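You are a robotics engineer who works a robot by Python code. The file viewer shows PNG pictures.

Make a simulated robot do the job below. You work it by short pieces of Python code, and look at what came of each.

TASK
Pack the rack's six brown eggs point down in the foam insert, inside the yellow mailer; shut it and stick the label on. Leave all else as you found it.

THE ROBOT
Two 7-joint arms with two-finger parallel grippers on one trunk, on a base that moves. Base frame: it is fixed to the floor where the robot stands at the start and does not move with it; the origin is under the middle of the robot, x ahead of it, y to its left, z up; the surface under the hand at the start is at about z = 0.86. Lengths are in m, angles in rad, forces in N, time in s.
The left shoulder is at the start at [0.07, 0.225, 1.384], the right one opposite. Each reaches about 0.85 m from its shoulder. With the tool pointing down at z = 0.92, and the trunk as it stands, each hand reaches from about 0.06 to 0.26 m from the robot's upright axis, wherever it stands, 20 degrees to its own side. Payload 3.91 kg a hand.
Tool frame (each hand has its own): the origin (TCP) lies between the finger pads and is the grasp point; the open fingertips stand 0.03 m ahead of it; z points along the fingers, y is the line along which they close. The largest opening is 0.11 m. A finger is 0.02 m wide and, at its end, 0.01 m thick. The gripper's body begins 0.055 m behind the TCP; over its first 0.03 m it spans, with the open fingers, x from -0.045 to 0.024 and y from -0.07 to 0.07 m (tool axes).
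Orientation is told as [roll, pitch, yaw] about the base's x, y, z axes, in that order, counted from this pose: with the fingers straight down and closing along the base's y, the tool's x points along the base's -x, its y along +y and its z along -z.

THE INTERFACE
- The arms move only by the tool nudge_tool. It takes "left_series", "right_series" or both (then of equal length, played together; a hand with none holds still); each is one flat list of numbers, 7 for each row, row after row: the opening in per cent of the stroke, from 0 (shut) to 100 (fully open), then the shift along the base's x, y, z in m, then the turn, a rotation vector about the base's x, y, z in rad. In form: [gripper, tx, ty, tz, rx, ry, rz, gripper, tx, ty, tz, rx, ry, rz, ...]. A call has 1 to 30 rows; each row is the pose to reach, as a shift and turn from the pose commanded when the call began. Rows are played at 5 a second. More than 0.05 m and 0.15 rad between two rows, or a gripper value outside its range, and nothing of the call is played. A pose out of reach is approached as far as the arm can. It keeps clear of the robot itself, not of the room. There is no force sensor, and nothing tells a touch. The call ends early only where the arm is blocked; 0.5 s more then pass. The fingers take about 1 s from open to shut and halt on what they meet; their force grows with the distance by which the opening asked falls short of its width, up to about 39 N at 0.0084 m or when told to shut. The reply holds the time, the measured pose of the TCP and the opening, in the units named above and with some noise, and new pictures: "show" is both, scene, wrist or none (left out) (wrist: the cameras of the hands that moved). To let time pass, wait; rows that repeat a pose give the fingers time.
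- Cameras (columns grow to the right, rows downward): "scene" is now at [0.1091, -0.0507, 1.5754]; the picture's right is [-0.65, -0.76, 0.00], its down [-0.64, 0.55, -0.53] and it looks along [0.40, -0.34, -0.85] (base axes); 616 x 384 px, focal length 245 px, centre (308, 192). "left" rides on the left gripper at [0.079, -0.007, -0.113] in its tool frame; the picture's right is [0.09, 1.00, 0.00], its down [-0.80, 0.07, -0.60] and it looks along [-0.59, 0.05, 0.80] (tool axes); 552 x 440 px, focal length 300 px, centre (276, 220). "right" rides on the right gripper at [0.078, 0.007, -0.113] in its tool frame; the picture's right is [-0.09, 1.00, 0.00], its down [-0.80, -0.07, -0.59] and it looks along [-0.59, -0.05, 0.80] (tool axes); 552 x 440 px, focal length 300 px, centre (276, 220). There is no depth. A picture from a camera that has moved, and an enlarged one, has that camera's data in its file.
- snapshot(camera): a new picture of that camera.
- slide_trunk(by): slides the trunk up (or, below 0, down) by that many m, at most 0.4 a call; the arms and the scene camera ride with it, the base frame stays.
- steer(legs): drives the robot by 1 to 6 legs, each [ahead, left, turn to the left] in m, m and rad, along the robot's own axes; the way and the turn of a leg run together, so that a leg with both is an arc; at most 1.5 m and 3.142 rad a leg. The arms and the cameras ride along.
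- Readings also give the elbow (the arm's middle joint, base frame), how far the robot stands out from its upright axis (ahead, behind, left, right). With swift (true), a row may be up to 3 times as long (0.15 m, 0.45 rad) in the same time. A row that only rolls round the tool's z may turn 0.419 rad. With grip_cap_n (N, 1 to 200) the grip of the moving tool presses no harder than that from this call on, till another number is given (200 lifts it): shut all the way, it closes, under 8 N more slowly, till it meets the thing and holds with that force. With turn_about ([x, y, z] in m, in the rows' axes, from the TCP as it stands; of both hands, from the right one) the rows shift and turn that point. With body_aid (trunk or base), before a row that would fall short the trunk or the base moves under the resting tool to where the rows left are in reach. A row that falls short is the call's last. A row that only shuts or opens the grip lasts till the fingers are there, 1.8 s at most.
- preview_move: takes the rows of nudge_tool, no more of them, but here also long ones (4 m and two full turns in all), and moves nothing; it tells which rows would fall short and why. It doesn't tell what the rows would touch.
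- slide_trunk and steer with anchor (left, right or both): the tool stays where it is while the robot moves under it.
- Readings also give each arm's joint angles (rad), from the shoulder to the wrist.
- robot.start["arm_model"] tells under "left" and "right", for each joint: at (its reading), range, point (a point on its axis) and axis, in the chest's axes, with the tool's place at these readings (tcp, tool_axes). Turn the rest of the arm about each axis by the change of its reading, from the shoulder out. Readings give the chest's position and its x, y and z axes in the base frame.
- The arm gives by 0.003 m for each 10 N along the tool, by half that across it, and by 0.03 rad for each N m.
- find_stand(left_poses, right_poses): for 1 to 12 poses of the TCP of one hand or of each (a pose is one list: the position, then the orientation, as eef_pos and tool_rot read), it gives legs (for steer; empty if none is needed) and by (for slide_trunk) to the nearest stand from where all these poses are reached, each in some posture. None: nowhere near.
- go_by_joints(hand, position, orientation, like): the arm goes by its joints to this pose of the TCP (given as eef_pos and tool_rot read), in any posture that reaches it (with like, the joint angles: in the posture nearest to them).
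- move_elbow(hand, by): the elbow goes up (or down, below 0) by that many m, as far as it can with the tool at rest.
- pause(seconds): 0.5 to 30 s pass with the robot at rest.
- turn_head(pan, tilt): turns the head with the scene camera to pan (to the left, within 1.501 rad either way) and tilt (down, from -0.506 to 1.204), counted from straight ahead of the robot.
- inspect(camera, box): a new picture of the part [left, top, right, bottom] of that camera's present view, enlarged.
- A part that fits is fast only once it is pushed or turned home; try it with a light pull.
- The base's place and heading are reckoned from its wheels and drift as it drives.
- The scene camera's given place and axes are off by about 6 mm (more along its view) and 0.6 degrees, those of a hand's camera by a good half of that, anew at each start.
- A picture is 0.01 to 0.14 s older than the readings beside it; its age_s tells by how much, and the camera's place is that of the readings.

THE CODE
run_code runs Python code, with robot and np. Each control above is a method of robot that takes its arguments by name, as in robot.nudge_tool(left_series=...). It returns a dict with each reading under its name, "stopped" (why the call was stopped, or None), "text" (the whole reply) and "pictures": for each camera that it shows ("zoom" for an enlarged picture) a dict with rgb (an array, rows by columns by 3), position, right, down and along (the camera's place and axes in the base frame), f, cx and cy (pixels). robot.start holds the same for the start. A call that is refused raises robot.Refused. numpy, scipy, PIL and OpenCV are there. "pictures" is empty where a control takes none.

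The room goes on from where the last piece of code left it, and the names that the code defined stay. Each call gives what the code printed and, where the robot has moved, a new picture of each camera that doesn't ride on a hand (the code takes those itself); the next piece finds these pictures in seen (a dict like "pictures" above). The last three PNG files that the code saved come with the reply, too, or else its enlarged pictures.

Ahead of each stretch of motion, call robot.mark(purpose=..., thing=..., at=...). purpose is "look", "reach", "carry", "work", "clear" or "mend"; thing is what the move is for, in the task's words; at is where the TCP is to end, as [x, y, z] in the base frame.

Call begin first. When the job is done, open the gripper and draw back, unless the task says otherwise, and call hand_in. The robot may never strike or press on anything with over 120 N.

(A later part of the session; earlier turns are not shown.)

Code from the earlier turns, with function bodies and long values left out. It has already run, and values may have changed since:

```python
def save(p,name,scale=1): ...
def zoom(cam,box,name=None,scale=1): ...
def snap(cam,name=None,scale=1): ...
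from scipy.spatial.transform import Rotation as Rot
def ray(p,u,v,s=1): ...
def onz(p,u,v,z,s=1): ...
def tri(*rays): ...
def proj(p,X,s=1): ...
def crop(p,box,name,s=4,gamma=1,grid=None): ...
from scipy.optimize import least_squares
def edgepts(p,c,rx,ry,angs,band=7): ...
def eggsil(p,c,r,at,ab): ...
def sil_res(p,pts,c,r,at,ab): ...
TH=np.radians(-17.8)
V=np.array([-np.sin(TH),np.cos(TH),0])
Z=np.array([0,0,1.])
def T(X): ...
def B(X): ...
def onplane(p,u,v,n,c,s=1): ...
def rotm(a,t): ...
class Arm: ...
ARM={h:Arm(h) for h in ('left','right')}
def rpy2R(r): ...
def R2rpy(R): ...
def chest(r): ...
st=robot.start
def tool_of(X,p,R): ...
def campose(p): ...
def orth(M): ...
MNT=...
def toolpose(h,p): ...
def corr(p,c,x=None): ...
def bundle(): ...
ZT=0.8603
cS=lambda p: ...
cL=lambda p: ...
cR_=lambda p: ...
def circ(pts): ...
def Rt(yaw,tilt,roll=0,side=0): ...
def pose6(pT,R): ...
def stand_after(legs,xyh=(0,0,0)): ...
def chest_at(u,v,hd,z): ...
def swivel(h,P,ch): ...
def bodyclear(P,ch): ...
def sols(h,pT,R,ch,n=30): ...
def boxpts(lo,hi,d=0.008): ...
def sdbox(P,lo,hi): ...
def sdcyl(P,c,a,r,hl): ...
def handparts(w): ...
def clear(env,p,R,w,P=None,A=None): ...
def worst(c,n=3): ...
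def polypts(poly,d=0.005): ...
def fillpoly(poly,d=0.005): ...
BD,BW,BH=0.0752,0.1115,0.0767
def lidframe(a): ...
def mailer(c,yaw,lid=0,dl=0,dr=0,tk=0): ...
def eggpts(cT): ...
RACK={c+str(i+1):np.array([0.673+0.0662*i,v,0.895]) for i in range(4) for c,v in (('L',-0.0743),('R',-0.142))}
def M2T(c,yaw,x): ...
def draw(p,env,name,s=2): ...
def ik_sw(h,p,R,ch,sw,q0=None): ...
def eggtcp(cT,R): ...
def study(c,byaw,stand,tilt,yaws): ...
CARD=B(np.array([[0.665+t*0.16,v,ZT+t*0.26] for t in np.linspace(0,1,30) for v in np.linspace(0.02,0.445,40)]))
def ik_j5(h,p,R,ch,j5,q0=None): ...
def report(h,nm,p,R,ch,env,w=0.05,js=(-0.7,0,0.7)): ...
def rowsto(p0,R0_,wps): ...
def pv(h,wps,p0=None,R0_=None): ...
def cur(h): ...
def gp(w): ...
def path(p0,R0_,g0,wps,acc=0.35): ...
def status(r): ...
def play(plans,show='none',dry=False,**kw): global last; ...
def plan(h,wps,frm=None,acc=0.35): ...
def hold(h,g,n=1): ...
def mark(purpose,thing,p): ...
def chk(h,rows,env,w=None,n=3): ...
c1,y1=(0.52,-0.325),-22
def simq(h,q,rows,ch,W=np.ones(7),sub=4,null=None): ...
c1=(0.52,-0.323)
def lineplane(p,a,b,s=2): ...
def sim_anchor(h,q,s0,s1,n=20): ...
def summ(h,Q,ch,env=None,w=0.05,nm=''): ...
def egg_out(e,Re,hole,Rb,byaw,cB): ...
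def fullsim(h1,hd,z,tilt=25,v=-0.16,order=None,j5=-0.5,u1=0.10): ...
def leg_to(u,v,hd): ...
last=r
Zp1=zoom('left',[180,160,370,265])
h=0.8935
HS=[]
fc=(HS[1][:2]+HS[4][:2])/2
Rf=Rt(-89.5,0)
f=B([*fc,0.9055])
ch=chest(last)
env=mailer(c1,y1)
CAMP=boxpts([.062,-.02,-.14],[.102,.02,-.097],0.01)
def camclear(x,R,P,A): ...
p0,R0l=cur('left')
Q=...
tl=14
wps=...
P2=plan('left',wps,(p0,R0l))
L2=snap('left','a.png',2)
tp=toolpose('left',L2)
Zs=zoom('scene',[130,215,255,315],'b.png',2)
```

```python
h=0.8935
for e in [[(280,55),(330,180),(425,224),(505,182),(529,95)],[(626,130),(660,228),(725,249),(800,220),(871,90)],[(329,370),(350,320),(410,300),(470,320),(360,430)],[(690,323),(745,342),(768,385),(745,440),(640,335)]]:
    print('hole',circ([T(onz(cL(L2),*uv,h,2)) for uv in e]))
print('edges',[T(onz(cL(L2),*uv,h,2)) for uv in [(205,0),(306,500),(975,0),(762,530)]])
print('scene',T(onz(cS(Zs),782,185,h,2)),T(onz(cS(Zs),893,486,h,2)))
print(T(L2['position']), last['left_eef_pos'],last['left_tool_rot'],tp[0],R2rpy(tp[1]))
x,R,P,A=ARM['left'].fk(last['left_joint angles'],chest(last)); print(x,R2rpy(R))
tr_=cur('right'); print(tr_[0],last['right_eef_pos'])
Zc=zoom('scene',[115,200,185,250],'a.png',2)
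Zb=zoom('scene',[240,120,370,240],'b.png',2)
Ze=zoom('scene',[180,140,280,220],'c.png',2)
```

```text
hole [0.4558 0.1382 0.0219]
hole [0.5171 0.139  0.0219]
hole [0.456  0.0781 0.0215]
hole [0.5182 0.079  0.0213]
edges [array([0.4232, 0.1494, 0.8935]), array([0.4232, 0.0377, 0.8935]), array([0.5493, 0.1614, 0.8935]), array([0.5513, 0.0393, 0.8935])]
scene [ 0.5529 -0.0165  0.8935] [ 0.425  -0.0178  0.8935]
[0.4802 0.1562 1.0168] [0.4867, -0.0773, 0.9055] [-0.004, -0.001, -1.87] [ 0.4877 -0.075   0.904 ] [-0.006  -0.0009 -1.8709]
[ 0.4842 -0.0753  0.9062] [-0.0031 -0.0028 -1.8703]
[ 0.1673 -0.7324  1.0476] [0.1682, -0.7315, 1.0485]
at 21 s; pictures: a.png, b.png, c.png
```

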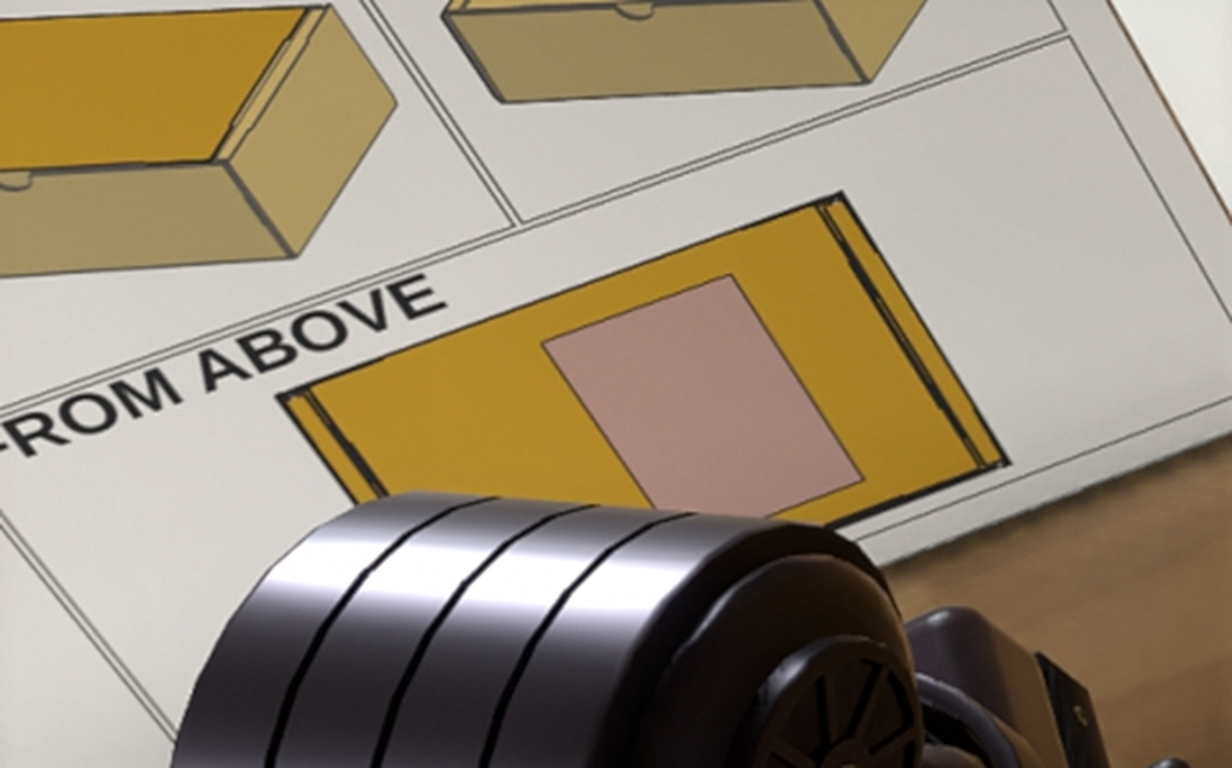

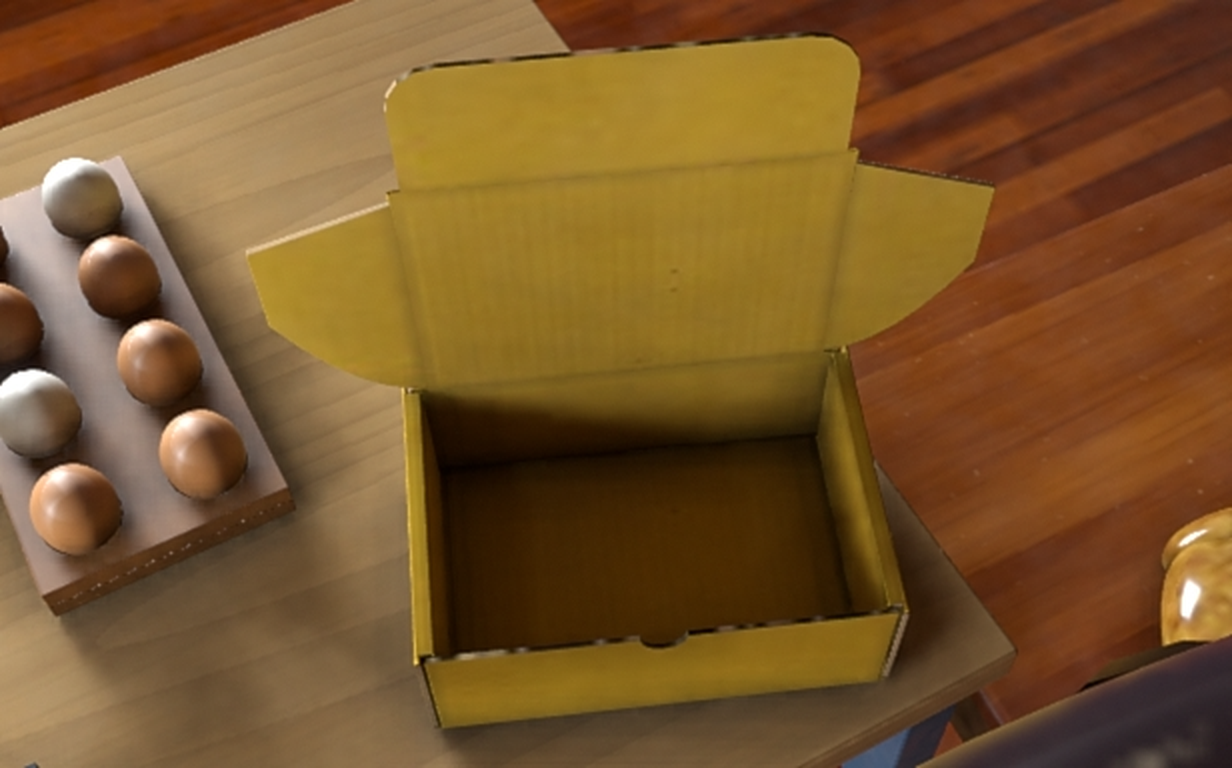

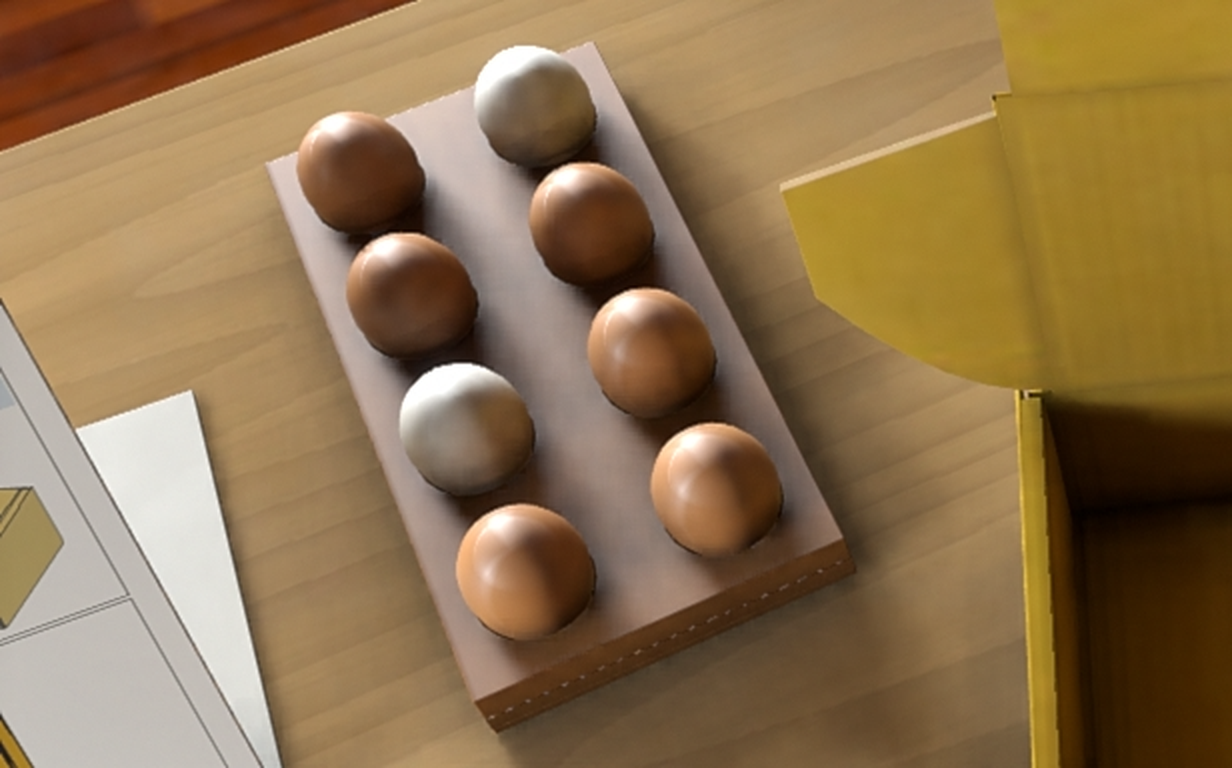

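```python
def cur(h): return np.array(last[h+'_eef_pos']),rpy2R(last[h+'_tool_rot'])
def hpic(p,h):
    x,R=cur(h); q=dict(p); cR=R@MNT[h][1]; q.update(position=x+R@MNT[h][0],right=cR[:,0],down=cR[:,1],along=cR[:,2]); q=corr(q,h); q['tool']=(x,R); return q
def look(cam,box=None,name=None,s=2,gamma=1):
    p=snap(cam) if box is None else zoom(cam,box)
    p=cS(p) if cam=='scene' else hpic(p,cam)
    if name: crop(p,[0,0,p['rgb'].shape[1],p['rgb'].shape[0]],name,s,gamma)
    return p
L2c=hpic(L2,'left')
HH=[circ([T(onz(L2c,*uv,h,2)) for uv in e]) for e in [[(280,55),(330,180),(425,224),(505,182),(529,95)],[(626,130),(660,228),(725,249),(800,220),(871,90)]]]
print(HH,[T(onz(L2c,*uv,h,2)) for uv in [(205,0),(306,500),(975,0),(762,530)]])
def fitbox(obs,init,free=()):
    """obs: (pic,uv(2x),point in mailer frame)"""
    def f(x): return np.concatenate([(proj(p,B(M2T(x[:2],x[2],X)),2)-uv)*np.linalg.norm(B(M2T(x[:2],x[2],X))-p['position'])/p['f']/2*1000 for p,uv,X in obs])
    s=least_squares(f,init,x_scale=[.001,.001,.3]); print('box',s.x,'res mm',np.round(s.fun,1)); return s.x
Zbc=cS(Zb)
KP=dict(FLt=(-BD,BW,BH),FRt=(-BD,-BW,BH),BRt=(BD,-BW,BH),BLt=(BD,BW,BH),FLb=(-BD,BW,0),FRb=(-BD,-BW,0))
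bx=fitbox([(Zbc,(416,664),KP['FLt']),(Zbc,(909,609),KP['FRt']),(Zbc,(848,346),KP['BRt']),(Zbc,(402,388),KP['BLt']),(Zbc,(439,728),KP['FLb']),(Zbc,(888,676),KP['FRb'])],[*c1,y1])
def T2M(bx,X): return rotm(Z,-np.radians(bx[2]))@(T(X)-[bx[0],bx[1],ZT])
print('inner top',[T2M(bx,onz(Zbc,*uv,ZT+BH,2)) for uv in [(435,655),(886,605),(832,352),(420,393)]])
print('floor',[T2M(bx,onz(Zbc,*uv,ZT+.003,2)) for uv in [(441,467),(817,434),(456,650),(851,610)]])
nx=B(rotm(Z,np.radians(bx[2]))@[1,0,0]); cc=nx@B(M2T(bx[:2],bx[2],[BD-.003,0,0]))
print('lid',[T2M(bx,onplane(Zbc,*uv,nx,cc,2)) for uv in [(388,193),(857,151),(247,255),(268,326),(995,188),(976,258),(410,72),(825,37),(386,110),(860,80),(425,385),(828,345),(400,191),(849,151)]])
# card: label place on the lid
src=np.float32([(278,397),(843,192),(1010,464),(0,0)])
c_=cS(Zc); nC=B(np.array([-0.26,0,0.16])); nC/=np.linalg.norm(nC); dC=nC@B([0.667,0.1,ZT])
Pc=[onplane(c_,*uv,nC,dC,2) for uv in [(278,397),(843,192),(1010,464),(542,344),(732,274),(864,480)]]
ex=Pc[1]-Pc[0]; ey=Pc[2]-Pc[1]; print(np.linalg.norm(ex)/np.linalg.norm(ey),BW/BD,ex@ey/np.linalg.norm(ex)/np.linalg.norm(ey))
for X in Pc[3:]:
    a=np.linalg.lstsq(np.stack([ex,ey],1),X-Pc[0],rcond=None)[0]; print('label corner M', BD-a[1]*2*BD, BW-a[0]*2*BW)
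```

```text
[array([0.4552, 0.1355, 0.0222]), array([0.5173, 0.1364, 0.0222])] [array([0.4222, 0.1468, 0.8935]), array([0.4224, 0.0339, 0.8935]), array([0.5499, 0.159 , 0.8935]), array([0.552 , 0.0353, 0.8935])]
box [  0.5221  -0.3205 -21.5644] res mm [ 1.3 -0.6 -0.2 -0.3 -1.2 -0.8  1.5  0.2 -0.6  0.6 -0.8  1.2]
inner top [array([-0.0724,  0.1041,  0.0767]), array([-0.0723, -0.1016,  0.0767]), array([ 0.0714, -0.1037,  0.0767]), array([0.0715, 0.1042, 0.0767])]
floor [array([0.0739, 0.1016, 0.003 ]), array([ 0.0702, -0.1029,  0.003 ]), array([-0.0352,  0.0999,  0.003 ]), array([-0.0372, -0.1007,  0.003 ])]
lid [array([0.0722, 0.1001, 0.222 ]), array([ 0.0722, -0.0996,  0.2212]), array([0.0722, 0.1652, 0.1913]), array([0.0722, 0.1663, 0.1408]), array([ 0.0722, -0.1662,  0.189 ]), array([ 0.0722, -0.1665,  0.1403]), array([0.0722, 0.0827, 0.2882]), array([ 0.0722, -0.0791,  0.2874]), array([0.0722, 0.0944, 0.2694]), array([ 0.0722, -0.096 ,  0.2627]), array([0.0722, 0.101 , 0.0821]), array([ 0.0722, -0.1013,  0.0819]), array([0.0722, 0.095 , 0.2226]), array([ 0.0722, -0.0961,  0.2217])]
1.4835605544393564 1.4827127659574468 0.024978403389558687
label corner M 0.056965446739199455 0.018565177973243183
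label corner M 0.05718490965412504 -0.05758351888625858
label corner M -0.05662483565204897 -0.0577190465531847
at 21 s; pictures: none, as the robot has not moved
```

```python
c1=tuple(bx[:2]); y1=bx[2]; env=mailer(c1,y1); env['card']=CARD
def stand_now(): 
    x,y,h=last['robot x, y, heading']; return (*T([x,y,0])[:2],np.degrees(h-TH),last['chest position'][2])
s1=stand_now(); print(s1)
pf,Rf_=cur('left')
FOAMP=(B(boxpts([0.4225,-0.018,ZT],[0.5505,0.169,0.8935],0.01))-pf)@Rf_
from scipy.spatial import cKDTree
tree=cKDTree(np.vstack(list(env.values())+[eggpts(e) for e in RACK.values()]))
for hd,dz in ((-25,0),(-25,0.04),(-29,0.0)):
    s2=(0.105,-0.16,hd,s1[3]+dz); s1b=(*s1[:3],s1[3]+dz); print('----',s2)
    Qr,ch=sim_anchor('right',last['right_joint angles'],s1b,s2); summ('right',Qr,ch,nm='anchorR2')
    # where the foam should be after the ride, carried back to the present stand
    chA,chB=chest_at(*s1),chest_at(*s2)
    tgt=B(M2T(c1,y1,[-0.035,0.075,0.049+0.087])); Rtg=Rt(y1-90,0); M=chA[1]@chB[1].T
    pL=chA[0]+M@(tgt-chB[0]); RL=M@Rtg; print(T(pL),np.degrees(R2rpy(RL)[2]-TH))
    rows=path(pf,Rf_,0,[(0,pf+[0,0,0.025],Rf_,.1),(0,pL,RL,.2)]); Q=simq('left',last['left_joint angles'],[(0,pf,Rf_)]+rows,chest(last)); summ('left',Q,chest(last),env,nm='lift'); q=Q[-1]
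    d=[]
    for s in np.linspace(0,1,11):
        x,R,P,A=ARM['left'].fk(q,chest_at(*(np.array(s1b)+(np.array(s2)-s1b)*s))); d.append(tree.query(FOAMP@R.T+x)[0].min())
    print('ride clearance',np.round(d,3))
    f=B(M2T(c1,y1,[0.003,0,0.049])); rows=path(tgt,Rtg,0,[(0,f+[0,0,.087],Rtg,.2),(0,f,Rtg,.1)]); Q=simq('left',q,[(0,tgt,Rtg)]+rows,chB); summ('left',Q,chB,env,nm='in'); print(np.round([camclear(*ARM['left'].fk(q,chB)) for q in Q],3))
```

```text
(np.float64(0.06552848324830297), np.float64(-0.10825025581113829), np.float64(12.12771782820485), 1.3832)
---- (0.105, -0.16, -25, 1.3832)
anchorR2 j2 0.17 j2min 2.16 body 0.196 dq 0.09 sw 141 q [-0.82  2.4   0.22  1.96 -0.59  0.13  2.41]
[0.4412 0.0784 0.9963] -74.4366845538342
lift     j6 0.06 j2min -0.19 body 0.002 dq 0.12 sw -14 q [-0.07 -0.19 -0.12  1.95 -0.55 -1.95 -0.88][('card/tip+', 0.1485), ('card/fin+', 0.1488)]
ride clearance [0.166 0.143 0.125 0.094 0.062 0.033 0.016 0.016 0.016 0.015 0.015]
in       j6 0.06 j2min -0.20 body -0.002 dq 0.09 sw -3 q [ 0.12 -0.09 -0.34  1.51 -0.49 -1.66 -0.66][('tuck/j6', 0.0178), ('lid/j6', 0.0211)]
[-0.008 -0.011 -0.014 -0.016 -0.016 -0.015 -0.012 -0.008 -0.007]
---- (0.105, -0.16, -25, 1.4232)
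anchorR2 j2 0.17 j2min 2.16 body 0.196 dq 0.09 sw 141 q [-0.82  2.4   0.22  1.96 -0.59  0.13  2.41]
[0.4412 0.0784 0.9563] -74.4366845538342
lift     j6 0.18 j2min -0.14 body 0.016 dq 0.09 sw -10 q [-0.09 -0.12 -0.14  1.87 -0.55 -1.83 -0.84][('card/tip+', 0.1484), ('card/fin+', 0.1485)]
ride clearance [0.166 0.143 0.125 0.093 0.062 0.033 0.016 0.016 0.016 0.015 0.015]
in       j6 0.18 j2min -0.14 body 0.014 dq 0.09 sw 1 q [ 0.14 -0.05 -0.39  1.39 -0.46 -1.54 -0.65][('tuck/j6', 0.0179), ('lid/j6', 0.021)]
[-0.009 -0.012 -0.015 -0.014 -0.011 -0.008 -0.004  0.     0.002]
---- (0.105, -0.16, -29, 1.3832)
anchorR2 j2 0.08 j2min 2.15 body 0.187 dq 0.10 sw 142 q [-0.89  2.49  0.31  1.91 -0.58  0.16  2.43]
[0.4272 0.1041 0.9963] -70.4366845538342
lift     j6 0.06 j2min -0.19 body 0.006 dq 0.13 sw -14 q [-0.12 -0.19 -0.05  2.01 -0.54 -1.95 -0.9 ][('card/tip+', 0.1484), ('card/fin+', 0.1484)]
ride clearance [0.183 0.16  0.136 0.114 0.079 0.046 0.018 0.016 0.016 0.015 0.015]
in       j6 0.06 j2min -0.19 body 0.004 dq 0.09 sw -4 q [ 0.07 -0.07 -0.27  1.57 -0.5  -1.67 -0.67][('tuck/j6', 0.0172), ('lid/j6', 0.0205)]
[-0.007 -0.01  -0.013 -0.015 -0.016 -0.015 -0.012 -0.009 -0.007]
at 21 s; pictures: none, as the robot has not moved
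```

```python
dz=0.045; s2=(0.105,-0.16,-25,s1[3]+dz); chA,chB=chest_at(*s1),chest_at(*s2)
tgt=B(M2T(c1,y1,[-0.035,0.075,0.049+0.088])); Rtg=Rt(y1-90,0); M=chA[1]@chB[1].T
pL=chA[0]+M@(tgt-chB[0]); RL=M@Rtg
P3=plan('left',[(0,pf+[0,0,0.018],Rf_,.1),(0,pL,RL,.15)])
if play({'left':P3},dry=True):
    mark('carry','foam insert',B(M2T(c1,y1,[0.003,0,0.049])))
    r=play({'left':P3})
    r=robot.slide_trunk(by=dz); last=r; status(r)
    L3=look('left',name='a.png'); Zs=look('scene',[110,200,255,330],'b.png')
```

```text
6 rows: every row is in reach
left T [0.4404 0.0792 0.952 ] w 0.017 q [-0.091, -0.115, -0.141, 1.854, -0.546, -1.815, -0.841]
right T [ 0.3839 -0.6451  1.0484] w 0.0398 q [0.003, 2.288, -1.237, 2.005, -0.155, 0.213, 2.26]
t 22.8 stopped None chest [0.0346, -0.1298, 1.3832] [0.0293, -0.1231, -0.099]
left T [0.4413 0.0787 0.9965] w 0.017 q [-0.089, -0.113, -0.143, 1.854, -0.541, -1.813, -0.845]
right T [ 0.3855 -0.6453  1.0934] w 0.0398 q [0.002, 2.288, -1.237, 2.005, -0.155, 0.213, 2.26]
t 23.9 stopped None chest [0.0346, -0.1285, 1.4282] [0.0293, -0.1231, -0.099]
at 24 s; pictures: scene, a.png, b.png
```

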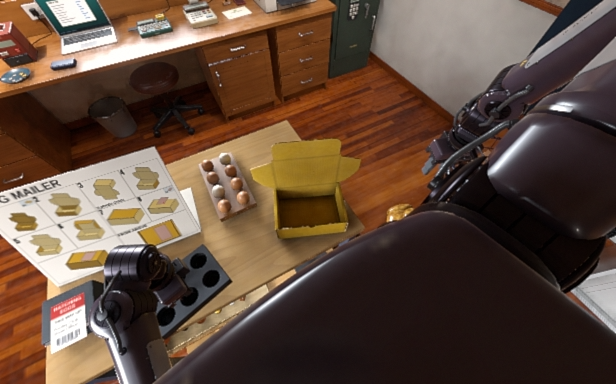

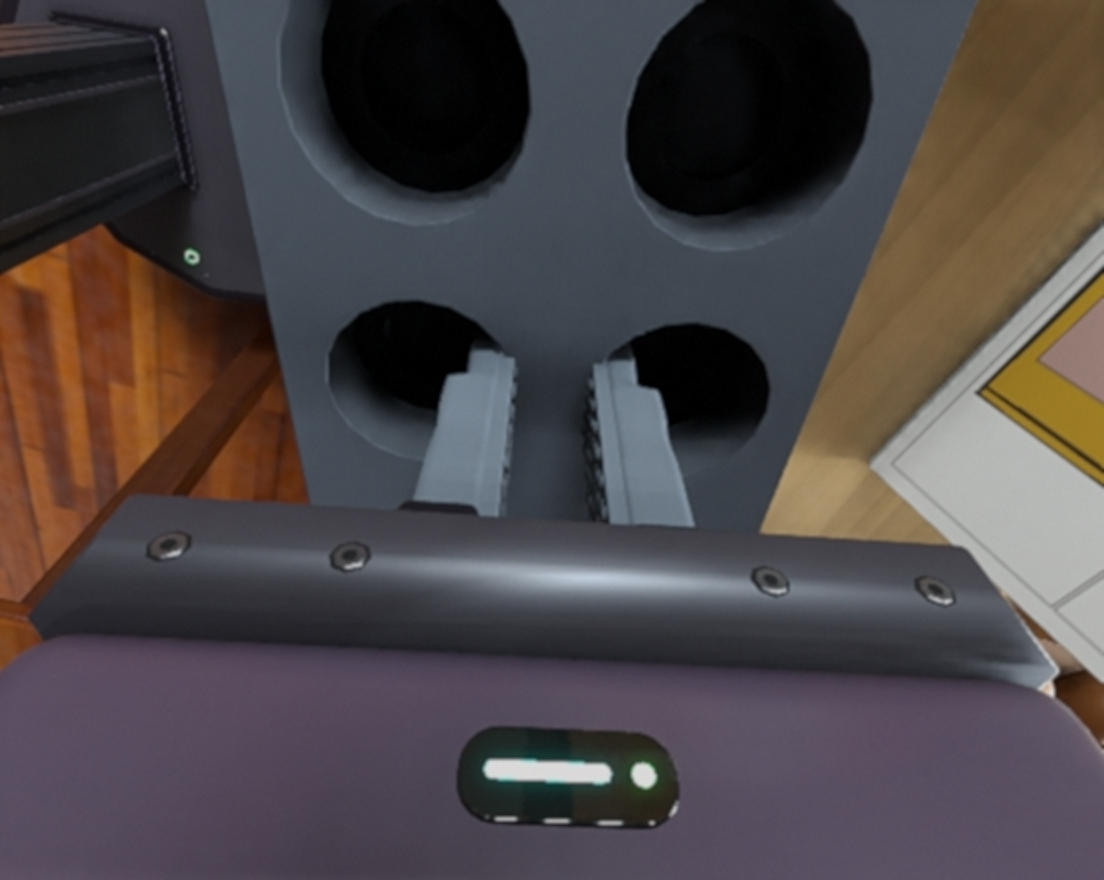

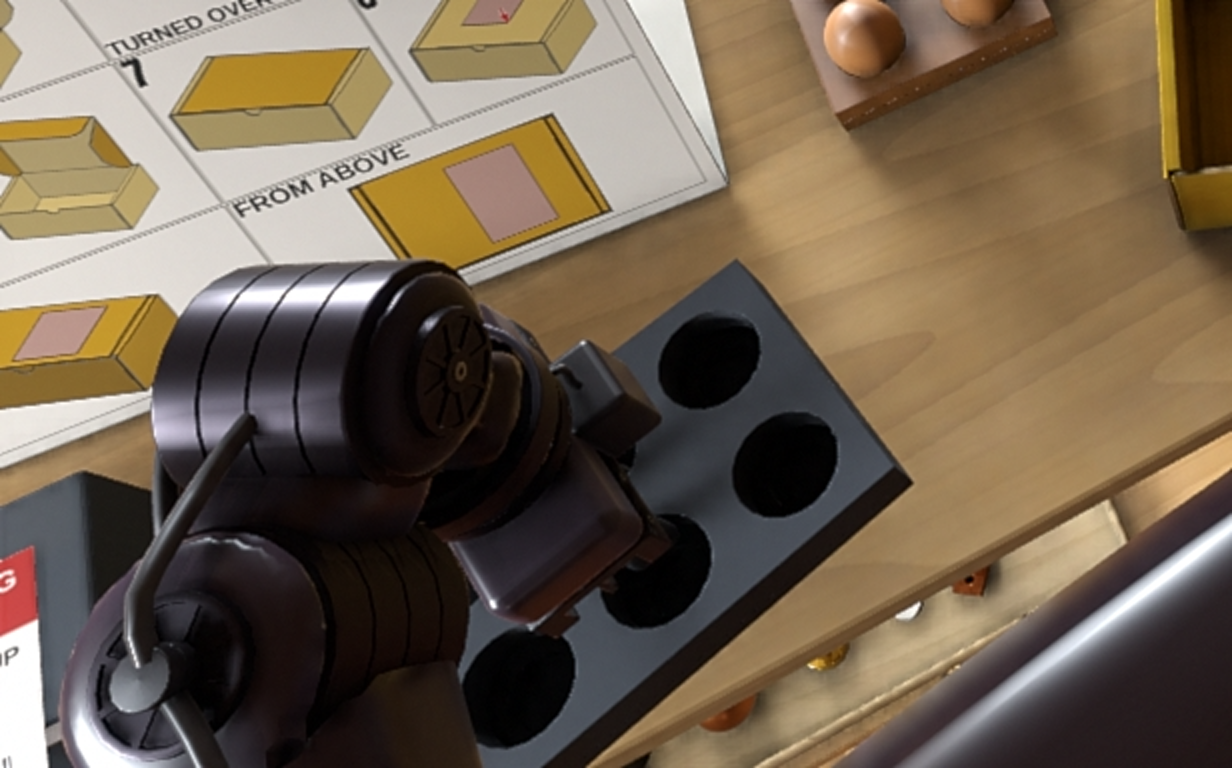

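```python
X,e=tri(ray(L2c,213,359,2),ray(L3,192,257,2)); print('light',T(X),e)
x,y,hh=last['robot x, y, heading']
def rel(X): return rotm(Z,-hh)@(np.array(X)-[x,y,0])
for z in (X[2],0.2,0.3):
    print(z,[rel(onz(L3,*uv,z,2)) for uv in [(105,228),(215,295),(266,300),(192,257)]],[np.linalg.norm(rel(onz(L3,*uv,z,2))[:2]) for uv in [(105,228),(215,295),(266,300)]])
print('leg',[T(onz(L3,*uv,0,2)) for uv in [(268,312),(277,355)]],[T(onplane(L3,*uv,V,-0.5,2)) for uv in [(268,312),(277,355),(125,495),(185,495),(10,590)]])
Lb=look('left',[0,0,200,260],'a.png',gamma=0.6)
```

```text
light [ 0.0325 -0.3101  0.2617] [0.0003 0.0003]
0.2617094278345403 [array([-0.1864, -0.1649,  0.2617]), array([-0.0528, -0.245 ,  0.2617]), array([ 0.0215, -0.2422,  0.2617]), array([-0.0747, -0.1901,  0.2617])] [np.float64(0.24889134217185466), np.float64(0.25065758510309677), np.float64(0.24313407824937577)]
0.2 [array([-0.2289, -0.1901,  0.2   ]), array([-0.0855, -0.2761,  0.2   ]), array([-0.0058, -0.273 ,  0.2   ]), array([-0.109 , -0.2172,  0.2   ])] [np.float64(0.29752922482096245), np.float64(0.28901455609867577), np.float64(0.2730730771985706)]
0.3 [array([-0.1601, -0.1493,  0.3   ]), array([-0.0325, -0.2258,  0.3   ]), array([ 0.0385, -0.223 ,  0.3   ]), array([-0.0534, -0.1733,  0.3   ])] [np.float64(0.2188761998096308), np.float64(0.22810043409269126), np.float64(0.22634009552010484)]
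leg [array([ 0.0576, -0.5175,  0.    ]), array([ 0.0832, -0.6106,  0.    ])] [array([ 0.0669, -0.5   ,  0.029 ]), array([ 0.1313, -0.5   ,  0.1608]), array([ 0.0888, -0.5   ,  0.551 ]), array([ 0.1481, -0.5   ,  0.5276]), array([ 0.0629, -0.5   ,  0.707 ])]
at 24 s; pictures: a.png
```

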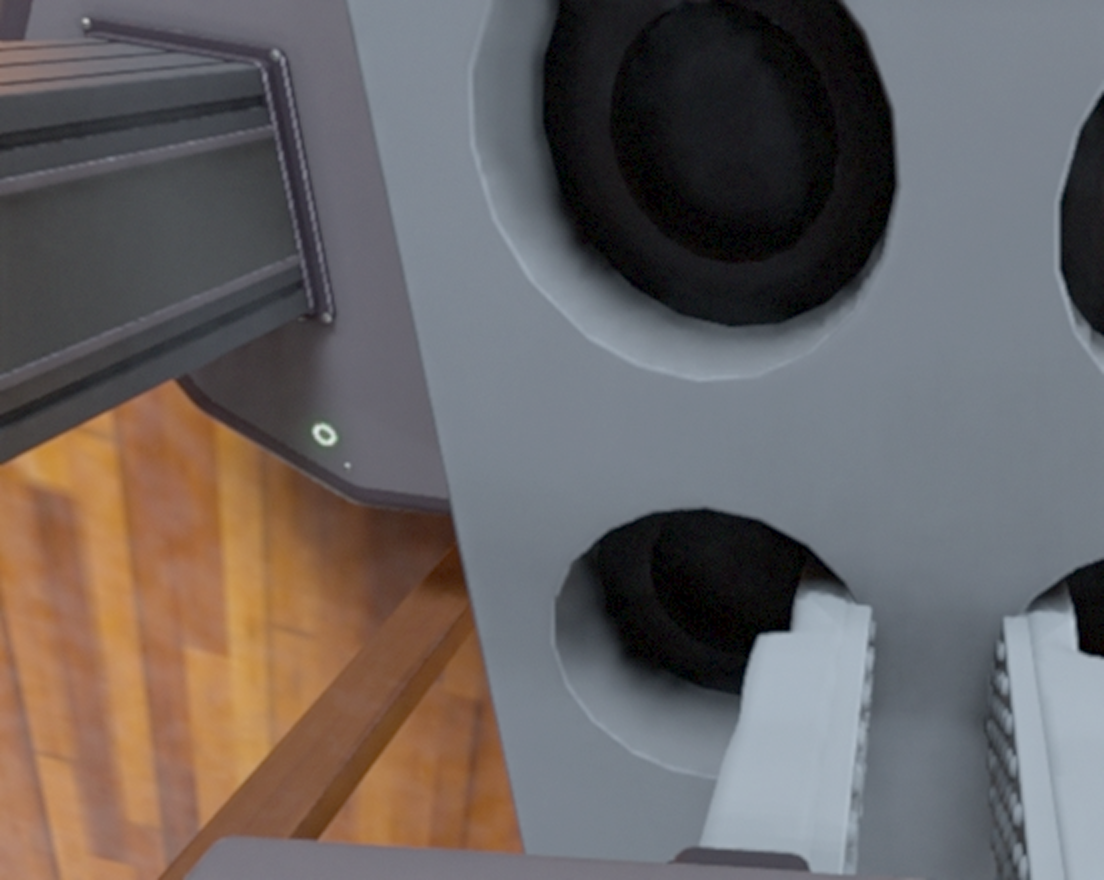

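```python
leg=leg_to(0.105,-0.16,-25); print(leg)
r=robot.steer(legs=[leg],anchor='right'); last=r; print(r['text']); print(stand_now(),T(cur('left')[0]),T(tgt))
r=robot.turn_head(pan=0.2,tilt=1.05); last=r; status(r)
L4=look('left',name='a.png')
```

```text
[0.045821162744577044, -0.04783147738704716, -0.648000919853573]
t: 29.6
left_eef_pos: [0.4211, -0.3835, 0.9968]
left_tool_rot: [-0.002, 0.001, -2.264]
left_gripper_width: 0.017
left_joint angles: [-0.094, -0.112, -0.148, 1.857, -0.541, -1.812, -0.841]
left_elbow: [0.2265, -0.093, 1.13]
right_eef_pos: [0.1645, -0.7306, 1.0938]
right_tool_rot: [-0.004, -0.138, -0.624]
right_gripper_width: 0.0398
right_joint angles: [-0.829, 2.391, 0.244, 1.963, -0.606, 0.12, 2.41]
right_elbow: [-0.059, -0.6639, 1.5649]
trunk travel left (down, up): [-0.924, 0.016]
robot x, y, heading: [0.0499, -0.1857, -0.752]
stands out: [0.494, 0.265, 0.284, 0.507]
chest position: [0.0537, -0.1895, 1.429]
chest axes: [[0.7278, -0.6858, -0.0029], [0.6858, 0.7278, 0.001], [0.0014, -0.0027, 1.0]]
head pan, tilt: [-0.709, 1.011]
(np.float64(0.10427887482948145), np.float64(-0.1615562325145562), np.float64(-25.286426193837908), 1.429) [ 0.5182 -0.2364  0.9968] [ 0.5171 -0.2379  0.9973]
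left T [ 0.5183 -0.2372  0.9976] w 0.017 q [-0.093, -0.112, -0.148, 1.857, -0.541, -1.812, -0.841]
right T [ 0.3812 -0.6466  1.0938] w 0.0398 q [-0.831, 2.391, 0.244, 1.963, -0.606, 0.12, 2.412]
t 31.2 stopped None chest [0.054, -0.1913, 1.4296] [0.0499, -0.1857, -0.752]
at 31 s; pictures: scene, a.png
```

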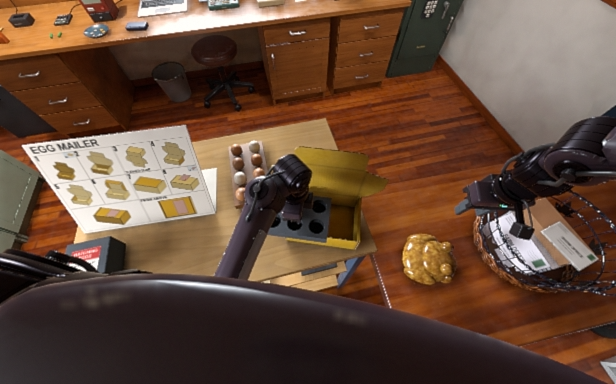

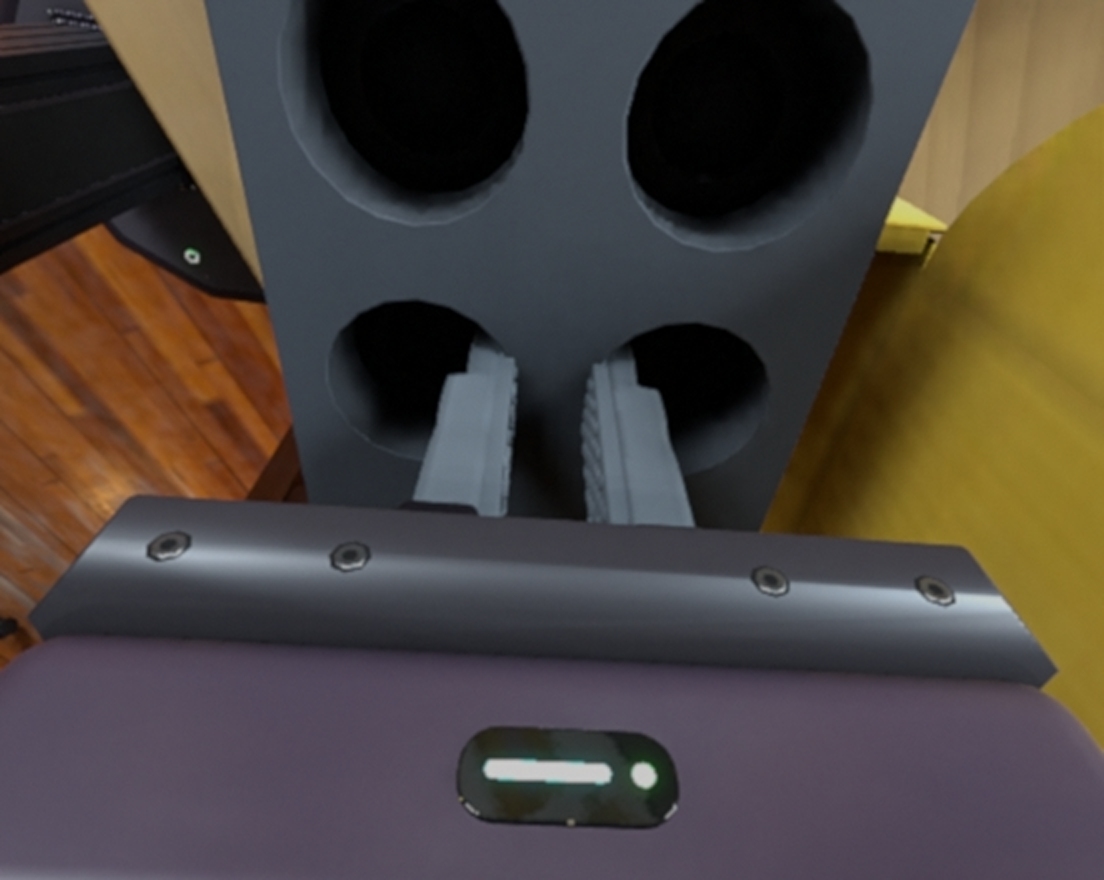

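```python
Zb=look('scene',[262,140,400,265],'a.png')
Lz=look('left',[400,60,510,160],'b.png')
Ze=look('scene',[205,130,305,215],'c.png')
print(T(Zb['position']))
```

```text
[ 0.2227 -0.2018  1.6201]
at 31 s; pictures: a.png, b.png, c.png
```

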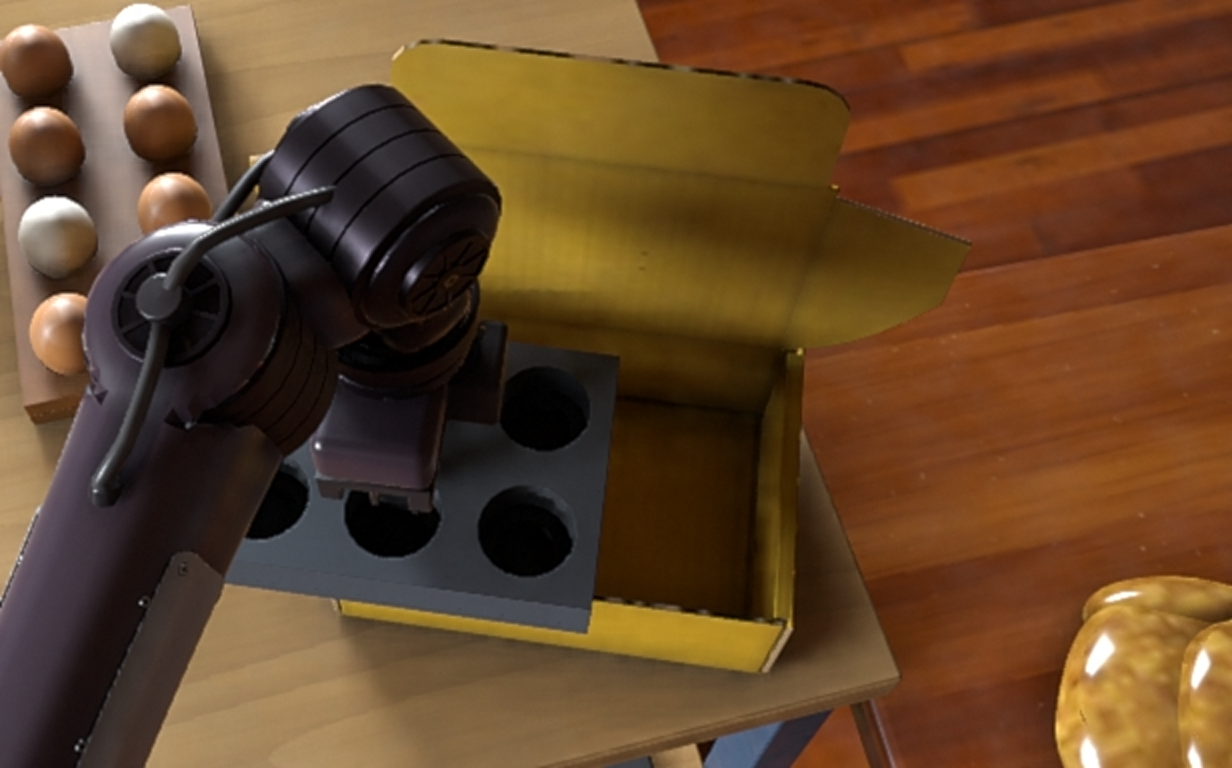

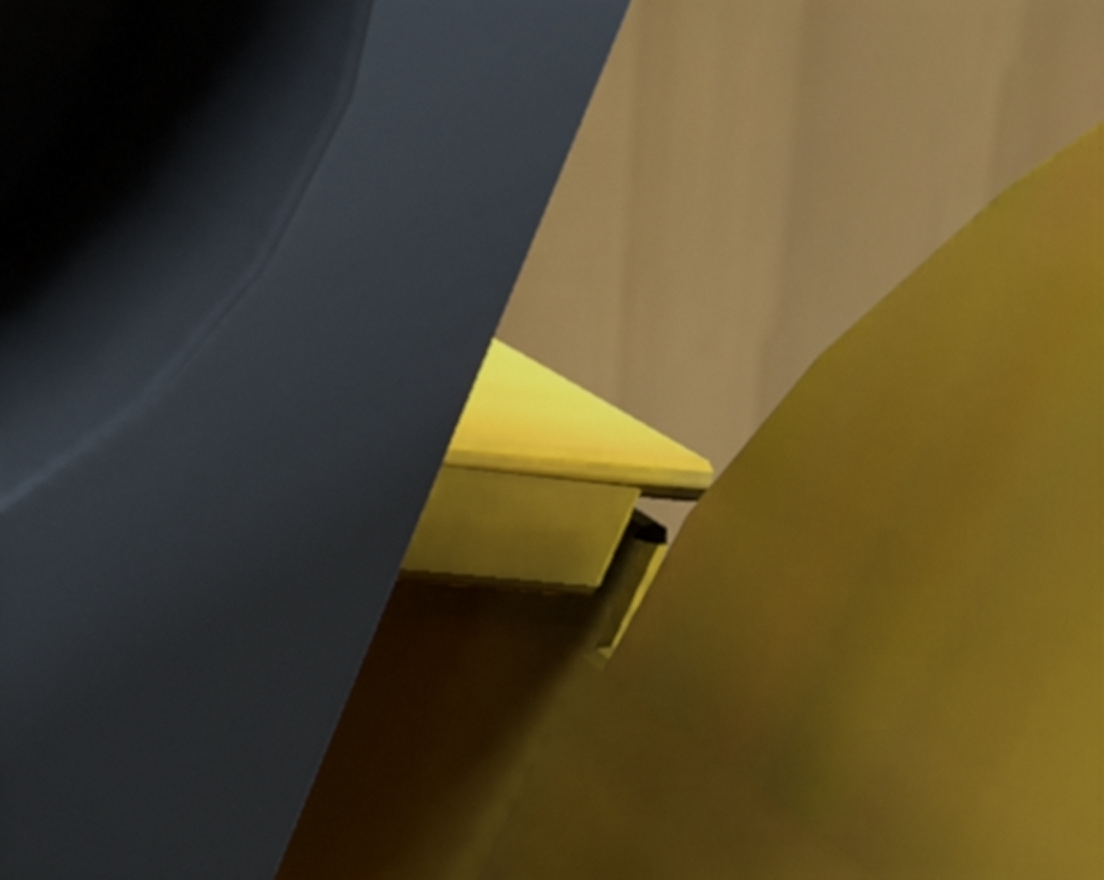

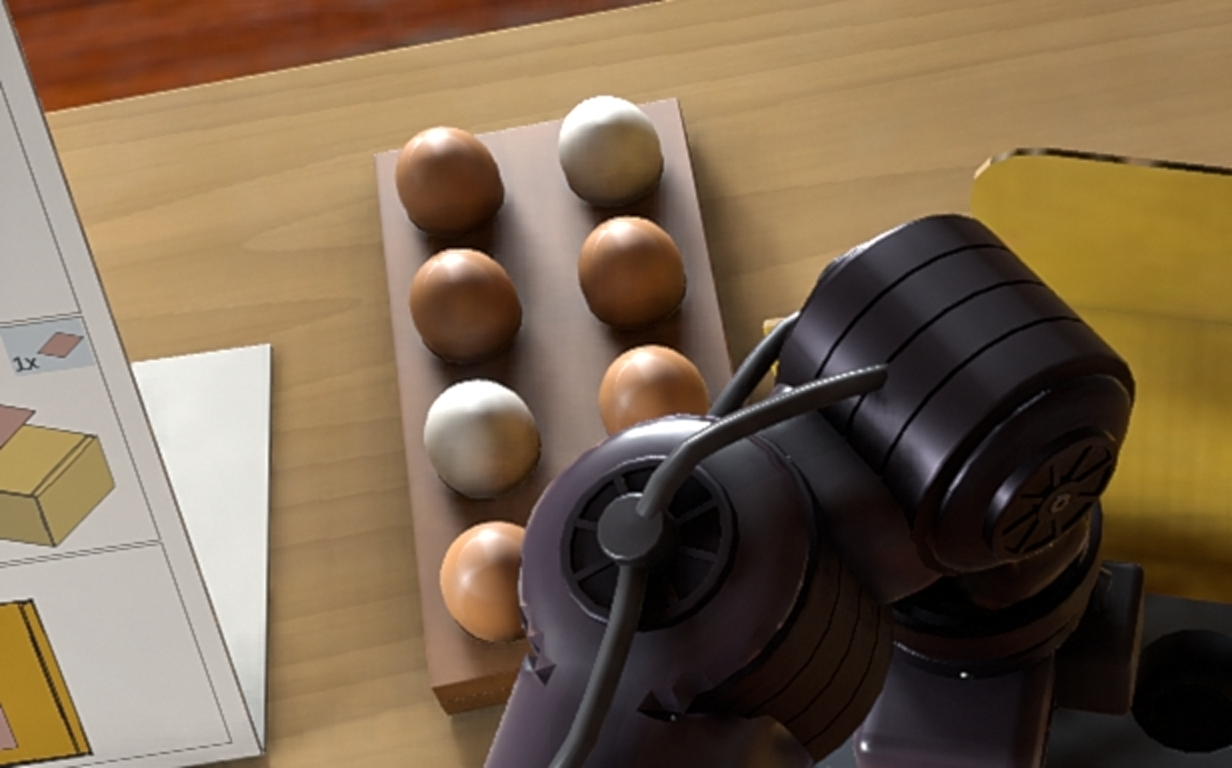

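```python
bx=fitbox([(Zb,(793,624),KP['FRt']),(Zb,(803,349),KP['BRt']),(Zb,(767,672),KP['FRb']),(Zb,(337,613),KP['FLb']),(Lz,(713,472),KP['BLt'])],bx)
print('inner',[T2M(bx,onz(p,*uv,ZT+BH,2)) for p,uv in [(Zb,(776,618)),(Zb,(787,352)),(Lz,(597,587)),(Lz,(400,570)),(Lz,(445,452)),(Lz,(605,655))]])
print('floor',[T2M(bx,onz(Zb,*uv,ZT+.003,2)) for uv in [(762,413),(620,397),(752,612)]])
pf2,Rf2=cur('left'); ztop=pf2[2]-0.012
print('foam corners scene',[T2M(bx,onz(Zb,*uv,ztop,2)) for uv in [(619,356),(591,608),(240,562),(510,343)]])
cor=[(0.5505,-0.018),(0.4225,-0.018),(0.4225,0.169),(0.5505,0.169)]
FC=(B(np.array([[a,b,0.8935] for a,b in cor]))-pf)@Rf_
print('foam corners hand',[T2M(bx,pf2+Rf2@c) for c in FC])
print('foam edges hand cam',[T2M(bx,onz(L4,*uv,ztop,2)) for uv in [(205,0),(307,500),(975,0),(762,530)]], T2M(bx,pf2))
print('holes', [circ([T2M(bx,onz(L4,*uv,ztop,2)) for uv in e]) for e in [[(280,55),(330,180),(425,224),(505,182),(529,95)],[(626,130),(660,228),(725,249),(800,220),(871,90)]]])
print('rack',T(onz(Ze,447,714,ZT,2)),'table corner',T(onz(Zb,900,678,ZT,2)))
```

```text
box [  0.5211  -0.3213 -21.9169] res mm [-0.6  0.2 -0.  -1.4 -1.   0.4  0.6  0.3 -0.4  0.7]
inner [array([-0.0731, -0.1041,  0.0767]), array([ 0.0707, -0.1035,  0.0767]), array([0.0712, 0.1042, 0.0767]), array([0.0578, 0.1042, 0.0767]), array([0.0576, 0.1118, 0.0767]), array([0.0738, 0.0998, 0.0767])]
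floor [array([ 0.0719, -0.1023,  0.003 ]), array([ 0.0708, -0.0226,  0.003 ]), array([-0.0449, -0.1027,  0.003 ])]
foam corners scene [array([ 0.0293, -0.0165,  0.1253]), array([-0.0976, -0.0163,  0.1253]), array([-0.0985,  0.1409,  0.1253]), array([0.0291, 0.0363, 0.1253])]
foam corners hand [array([ 0.0287, -0.0167,  0.125 ]), array([-0.0993, -0.0155,  0.1248]), array([-0.0975,  0.1715,  0.1256]), array([0.0304, 0.1702, 0.1258])]
foam edges hand cam [array([-0.0981,  0.1493,  0.1253]), array([-0.0985,  0.0367,  0.1253]), array([0.03  , 0.1603, 0.1253]), array([0.0307, 0.0366, 0.1253])] [-0.0339  0.077   0.1373]
holes [array([-0.0652,  0.1377,  0.0222]), array([-0.003 ,  0.1379,  0.0222])]
rack [ 0.6423 -0.0452  0.8603] table corner [ 0.3906 -0.4627  0.8603]
at 31 s; pictures: none, as the robot has not moved
```

```python
def MB(x): return B(M2T(bx[:2],bx[2],x))
env=mailer(bx[:2],bx[2]); env['card']=CARD
Rin=rotm(Z,np.radians(0.1))@Rf2
pin=MB([0.003,0.0,0.0485])
P4=plan('left',[(0,MB([-0.006,0.012,0.136]),Rin,.15),(0,MB([0.0,0.0,0.118]),Rin,.1),(0,MB([0.001,0,0.08]),Rin,.08),(0,pin,Rin,.05)])
ch=chest(last); Q=simq('left',last['left_joint angles'],[(0,*P4[:2])]+P4[2],ch); summ('left',Q,ch,env,0.017)
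tree=cKDTree(np.vstack(list(env.values()))); print(np.round([tree.query(FOAMP@R.T+x)[0].min() for g,x,R in P4[2]],4))
if play({'left':P4},dry=True):
    mark('carry','foam insert',pin)
    r=play({'left':P4})
    L5=look('left',name='a.png'); Zb=look('scene',[262,140,400,265],'b.png')
```

```text
j6 0.20 j2min -0.13 body 0.016 dq 0.08 sw 2 q [ 0.15 -0.04 -0.41  1.37 -0.44 -1.52 -0.65][('tuck/j6', 0.0127), ('lid/j6', 0.0157)]
[0.015  0.0148 0.0141 0.0087 0.0073 0.0075 0.0071 0.0067 0.0062 0.0055 0.005 ]
11 rows: every row is in reach
left T [ 0.5243 -0.3234  0.9076] w 0.017 q [0.15, -0.04, -0.412, 1.372, -0.443, -1.518, -0.651]
right T [ 0.3813 -0.6466  1.0937] w 0.0398 q [-0.829, 2.391, 0.243, 1.965, -0.606, 0.119, 2.412]
t 33.7 stopped None chest [0.0552, -0.1916, 1.4289] [0.0499, -0.1857, -0.752]
at 34 s; pictures: scene, a.png, b.png
```

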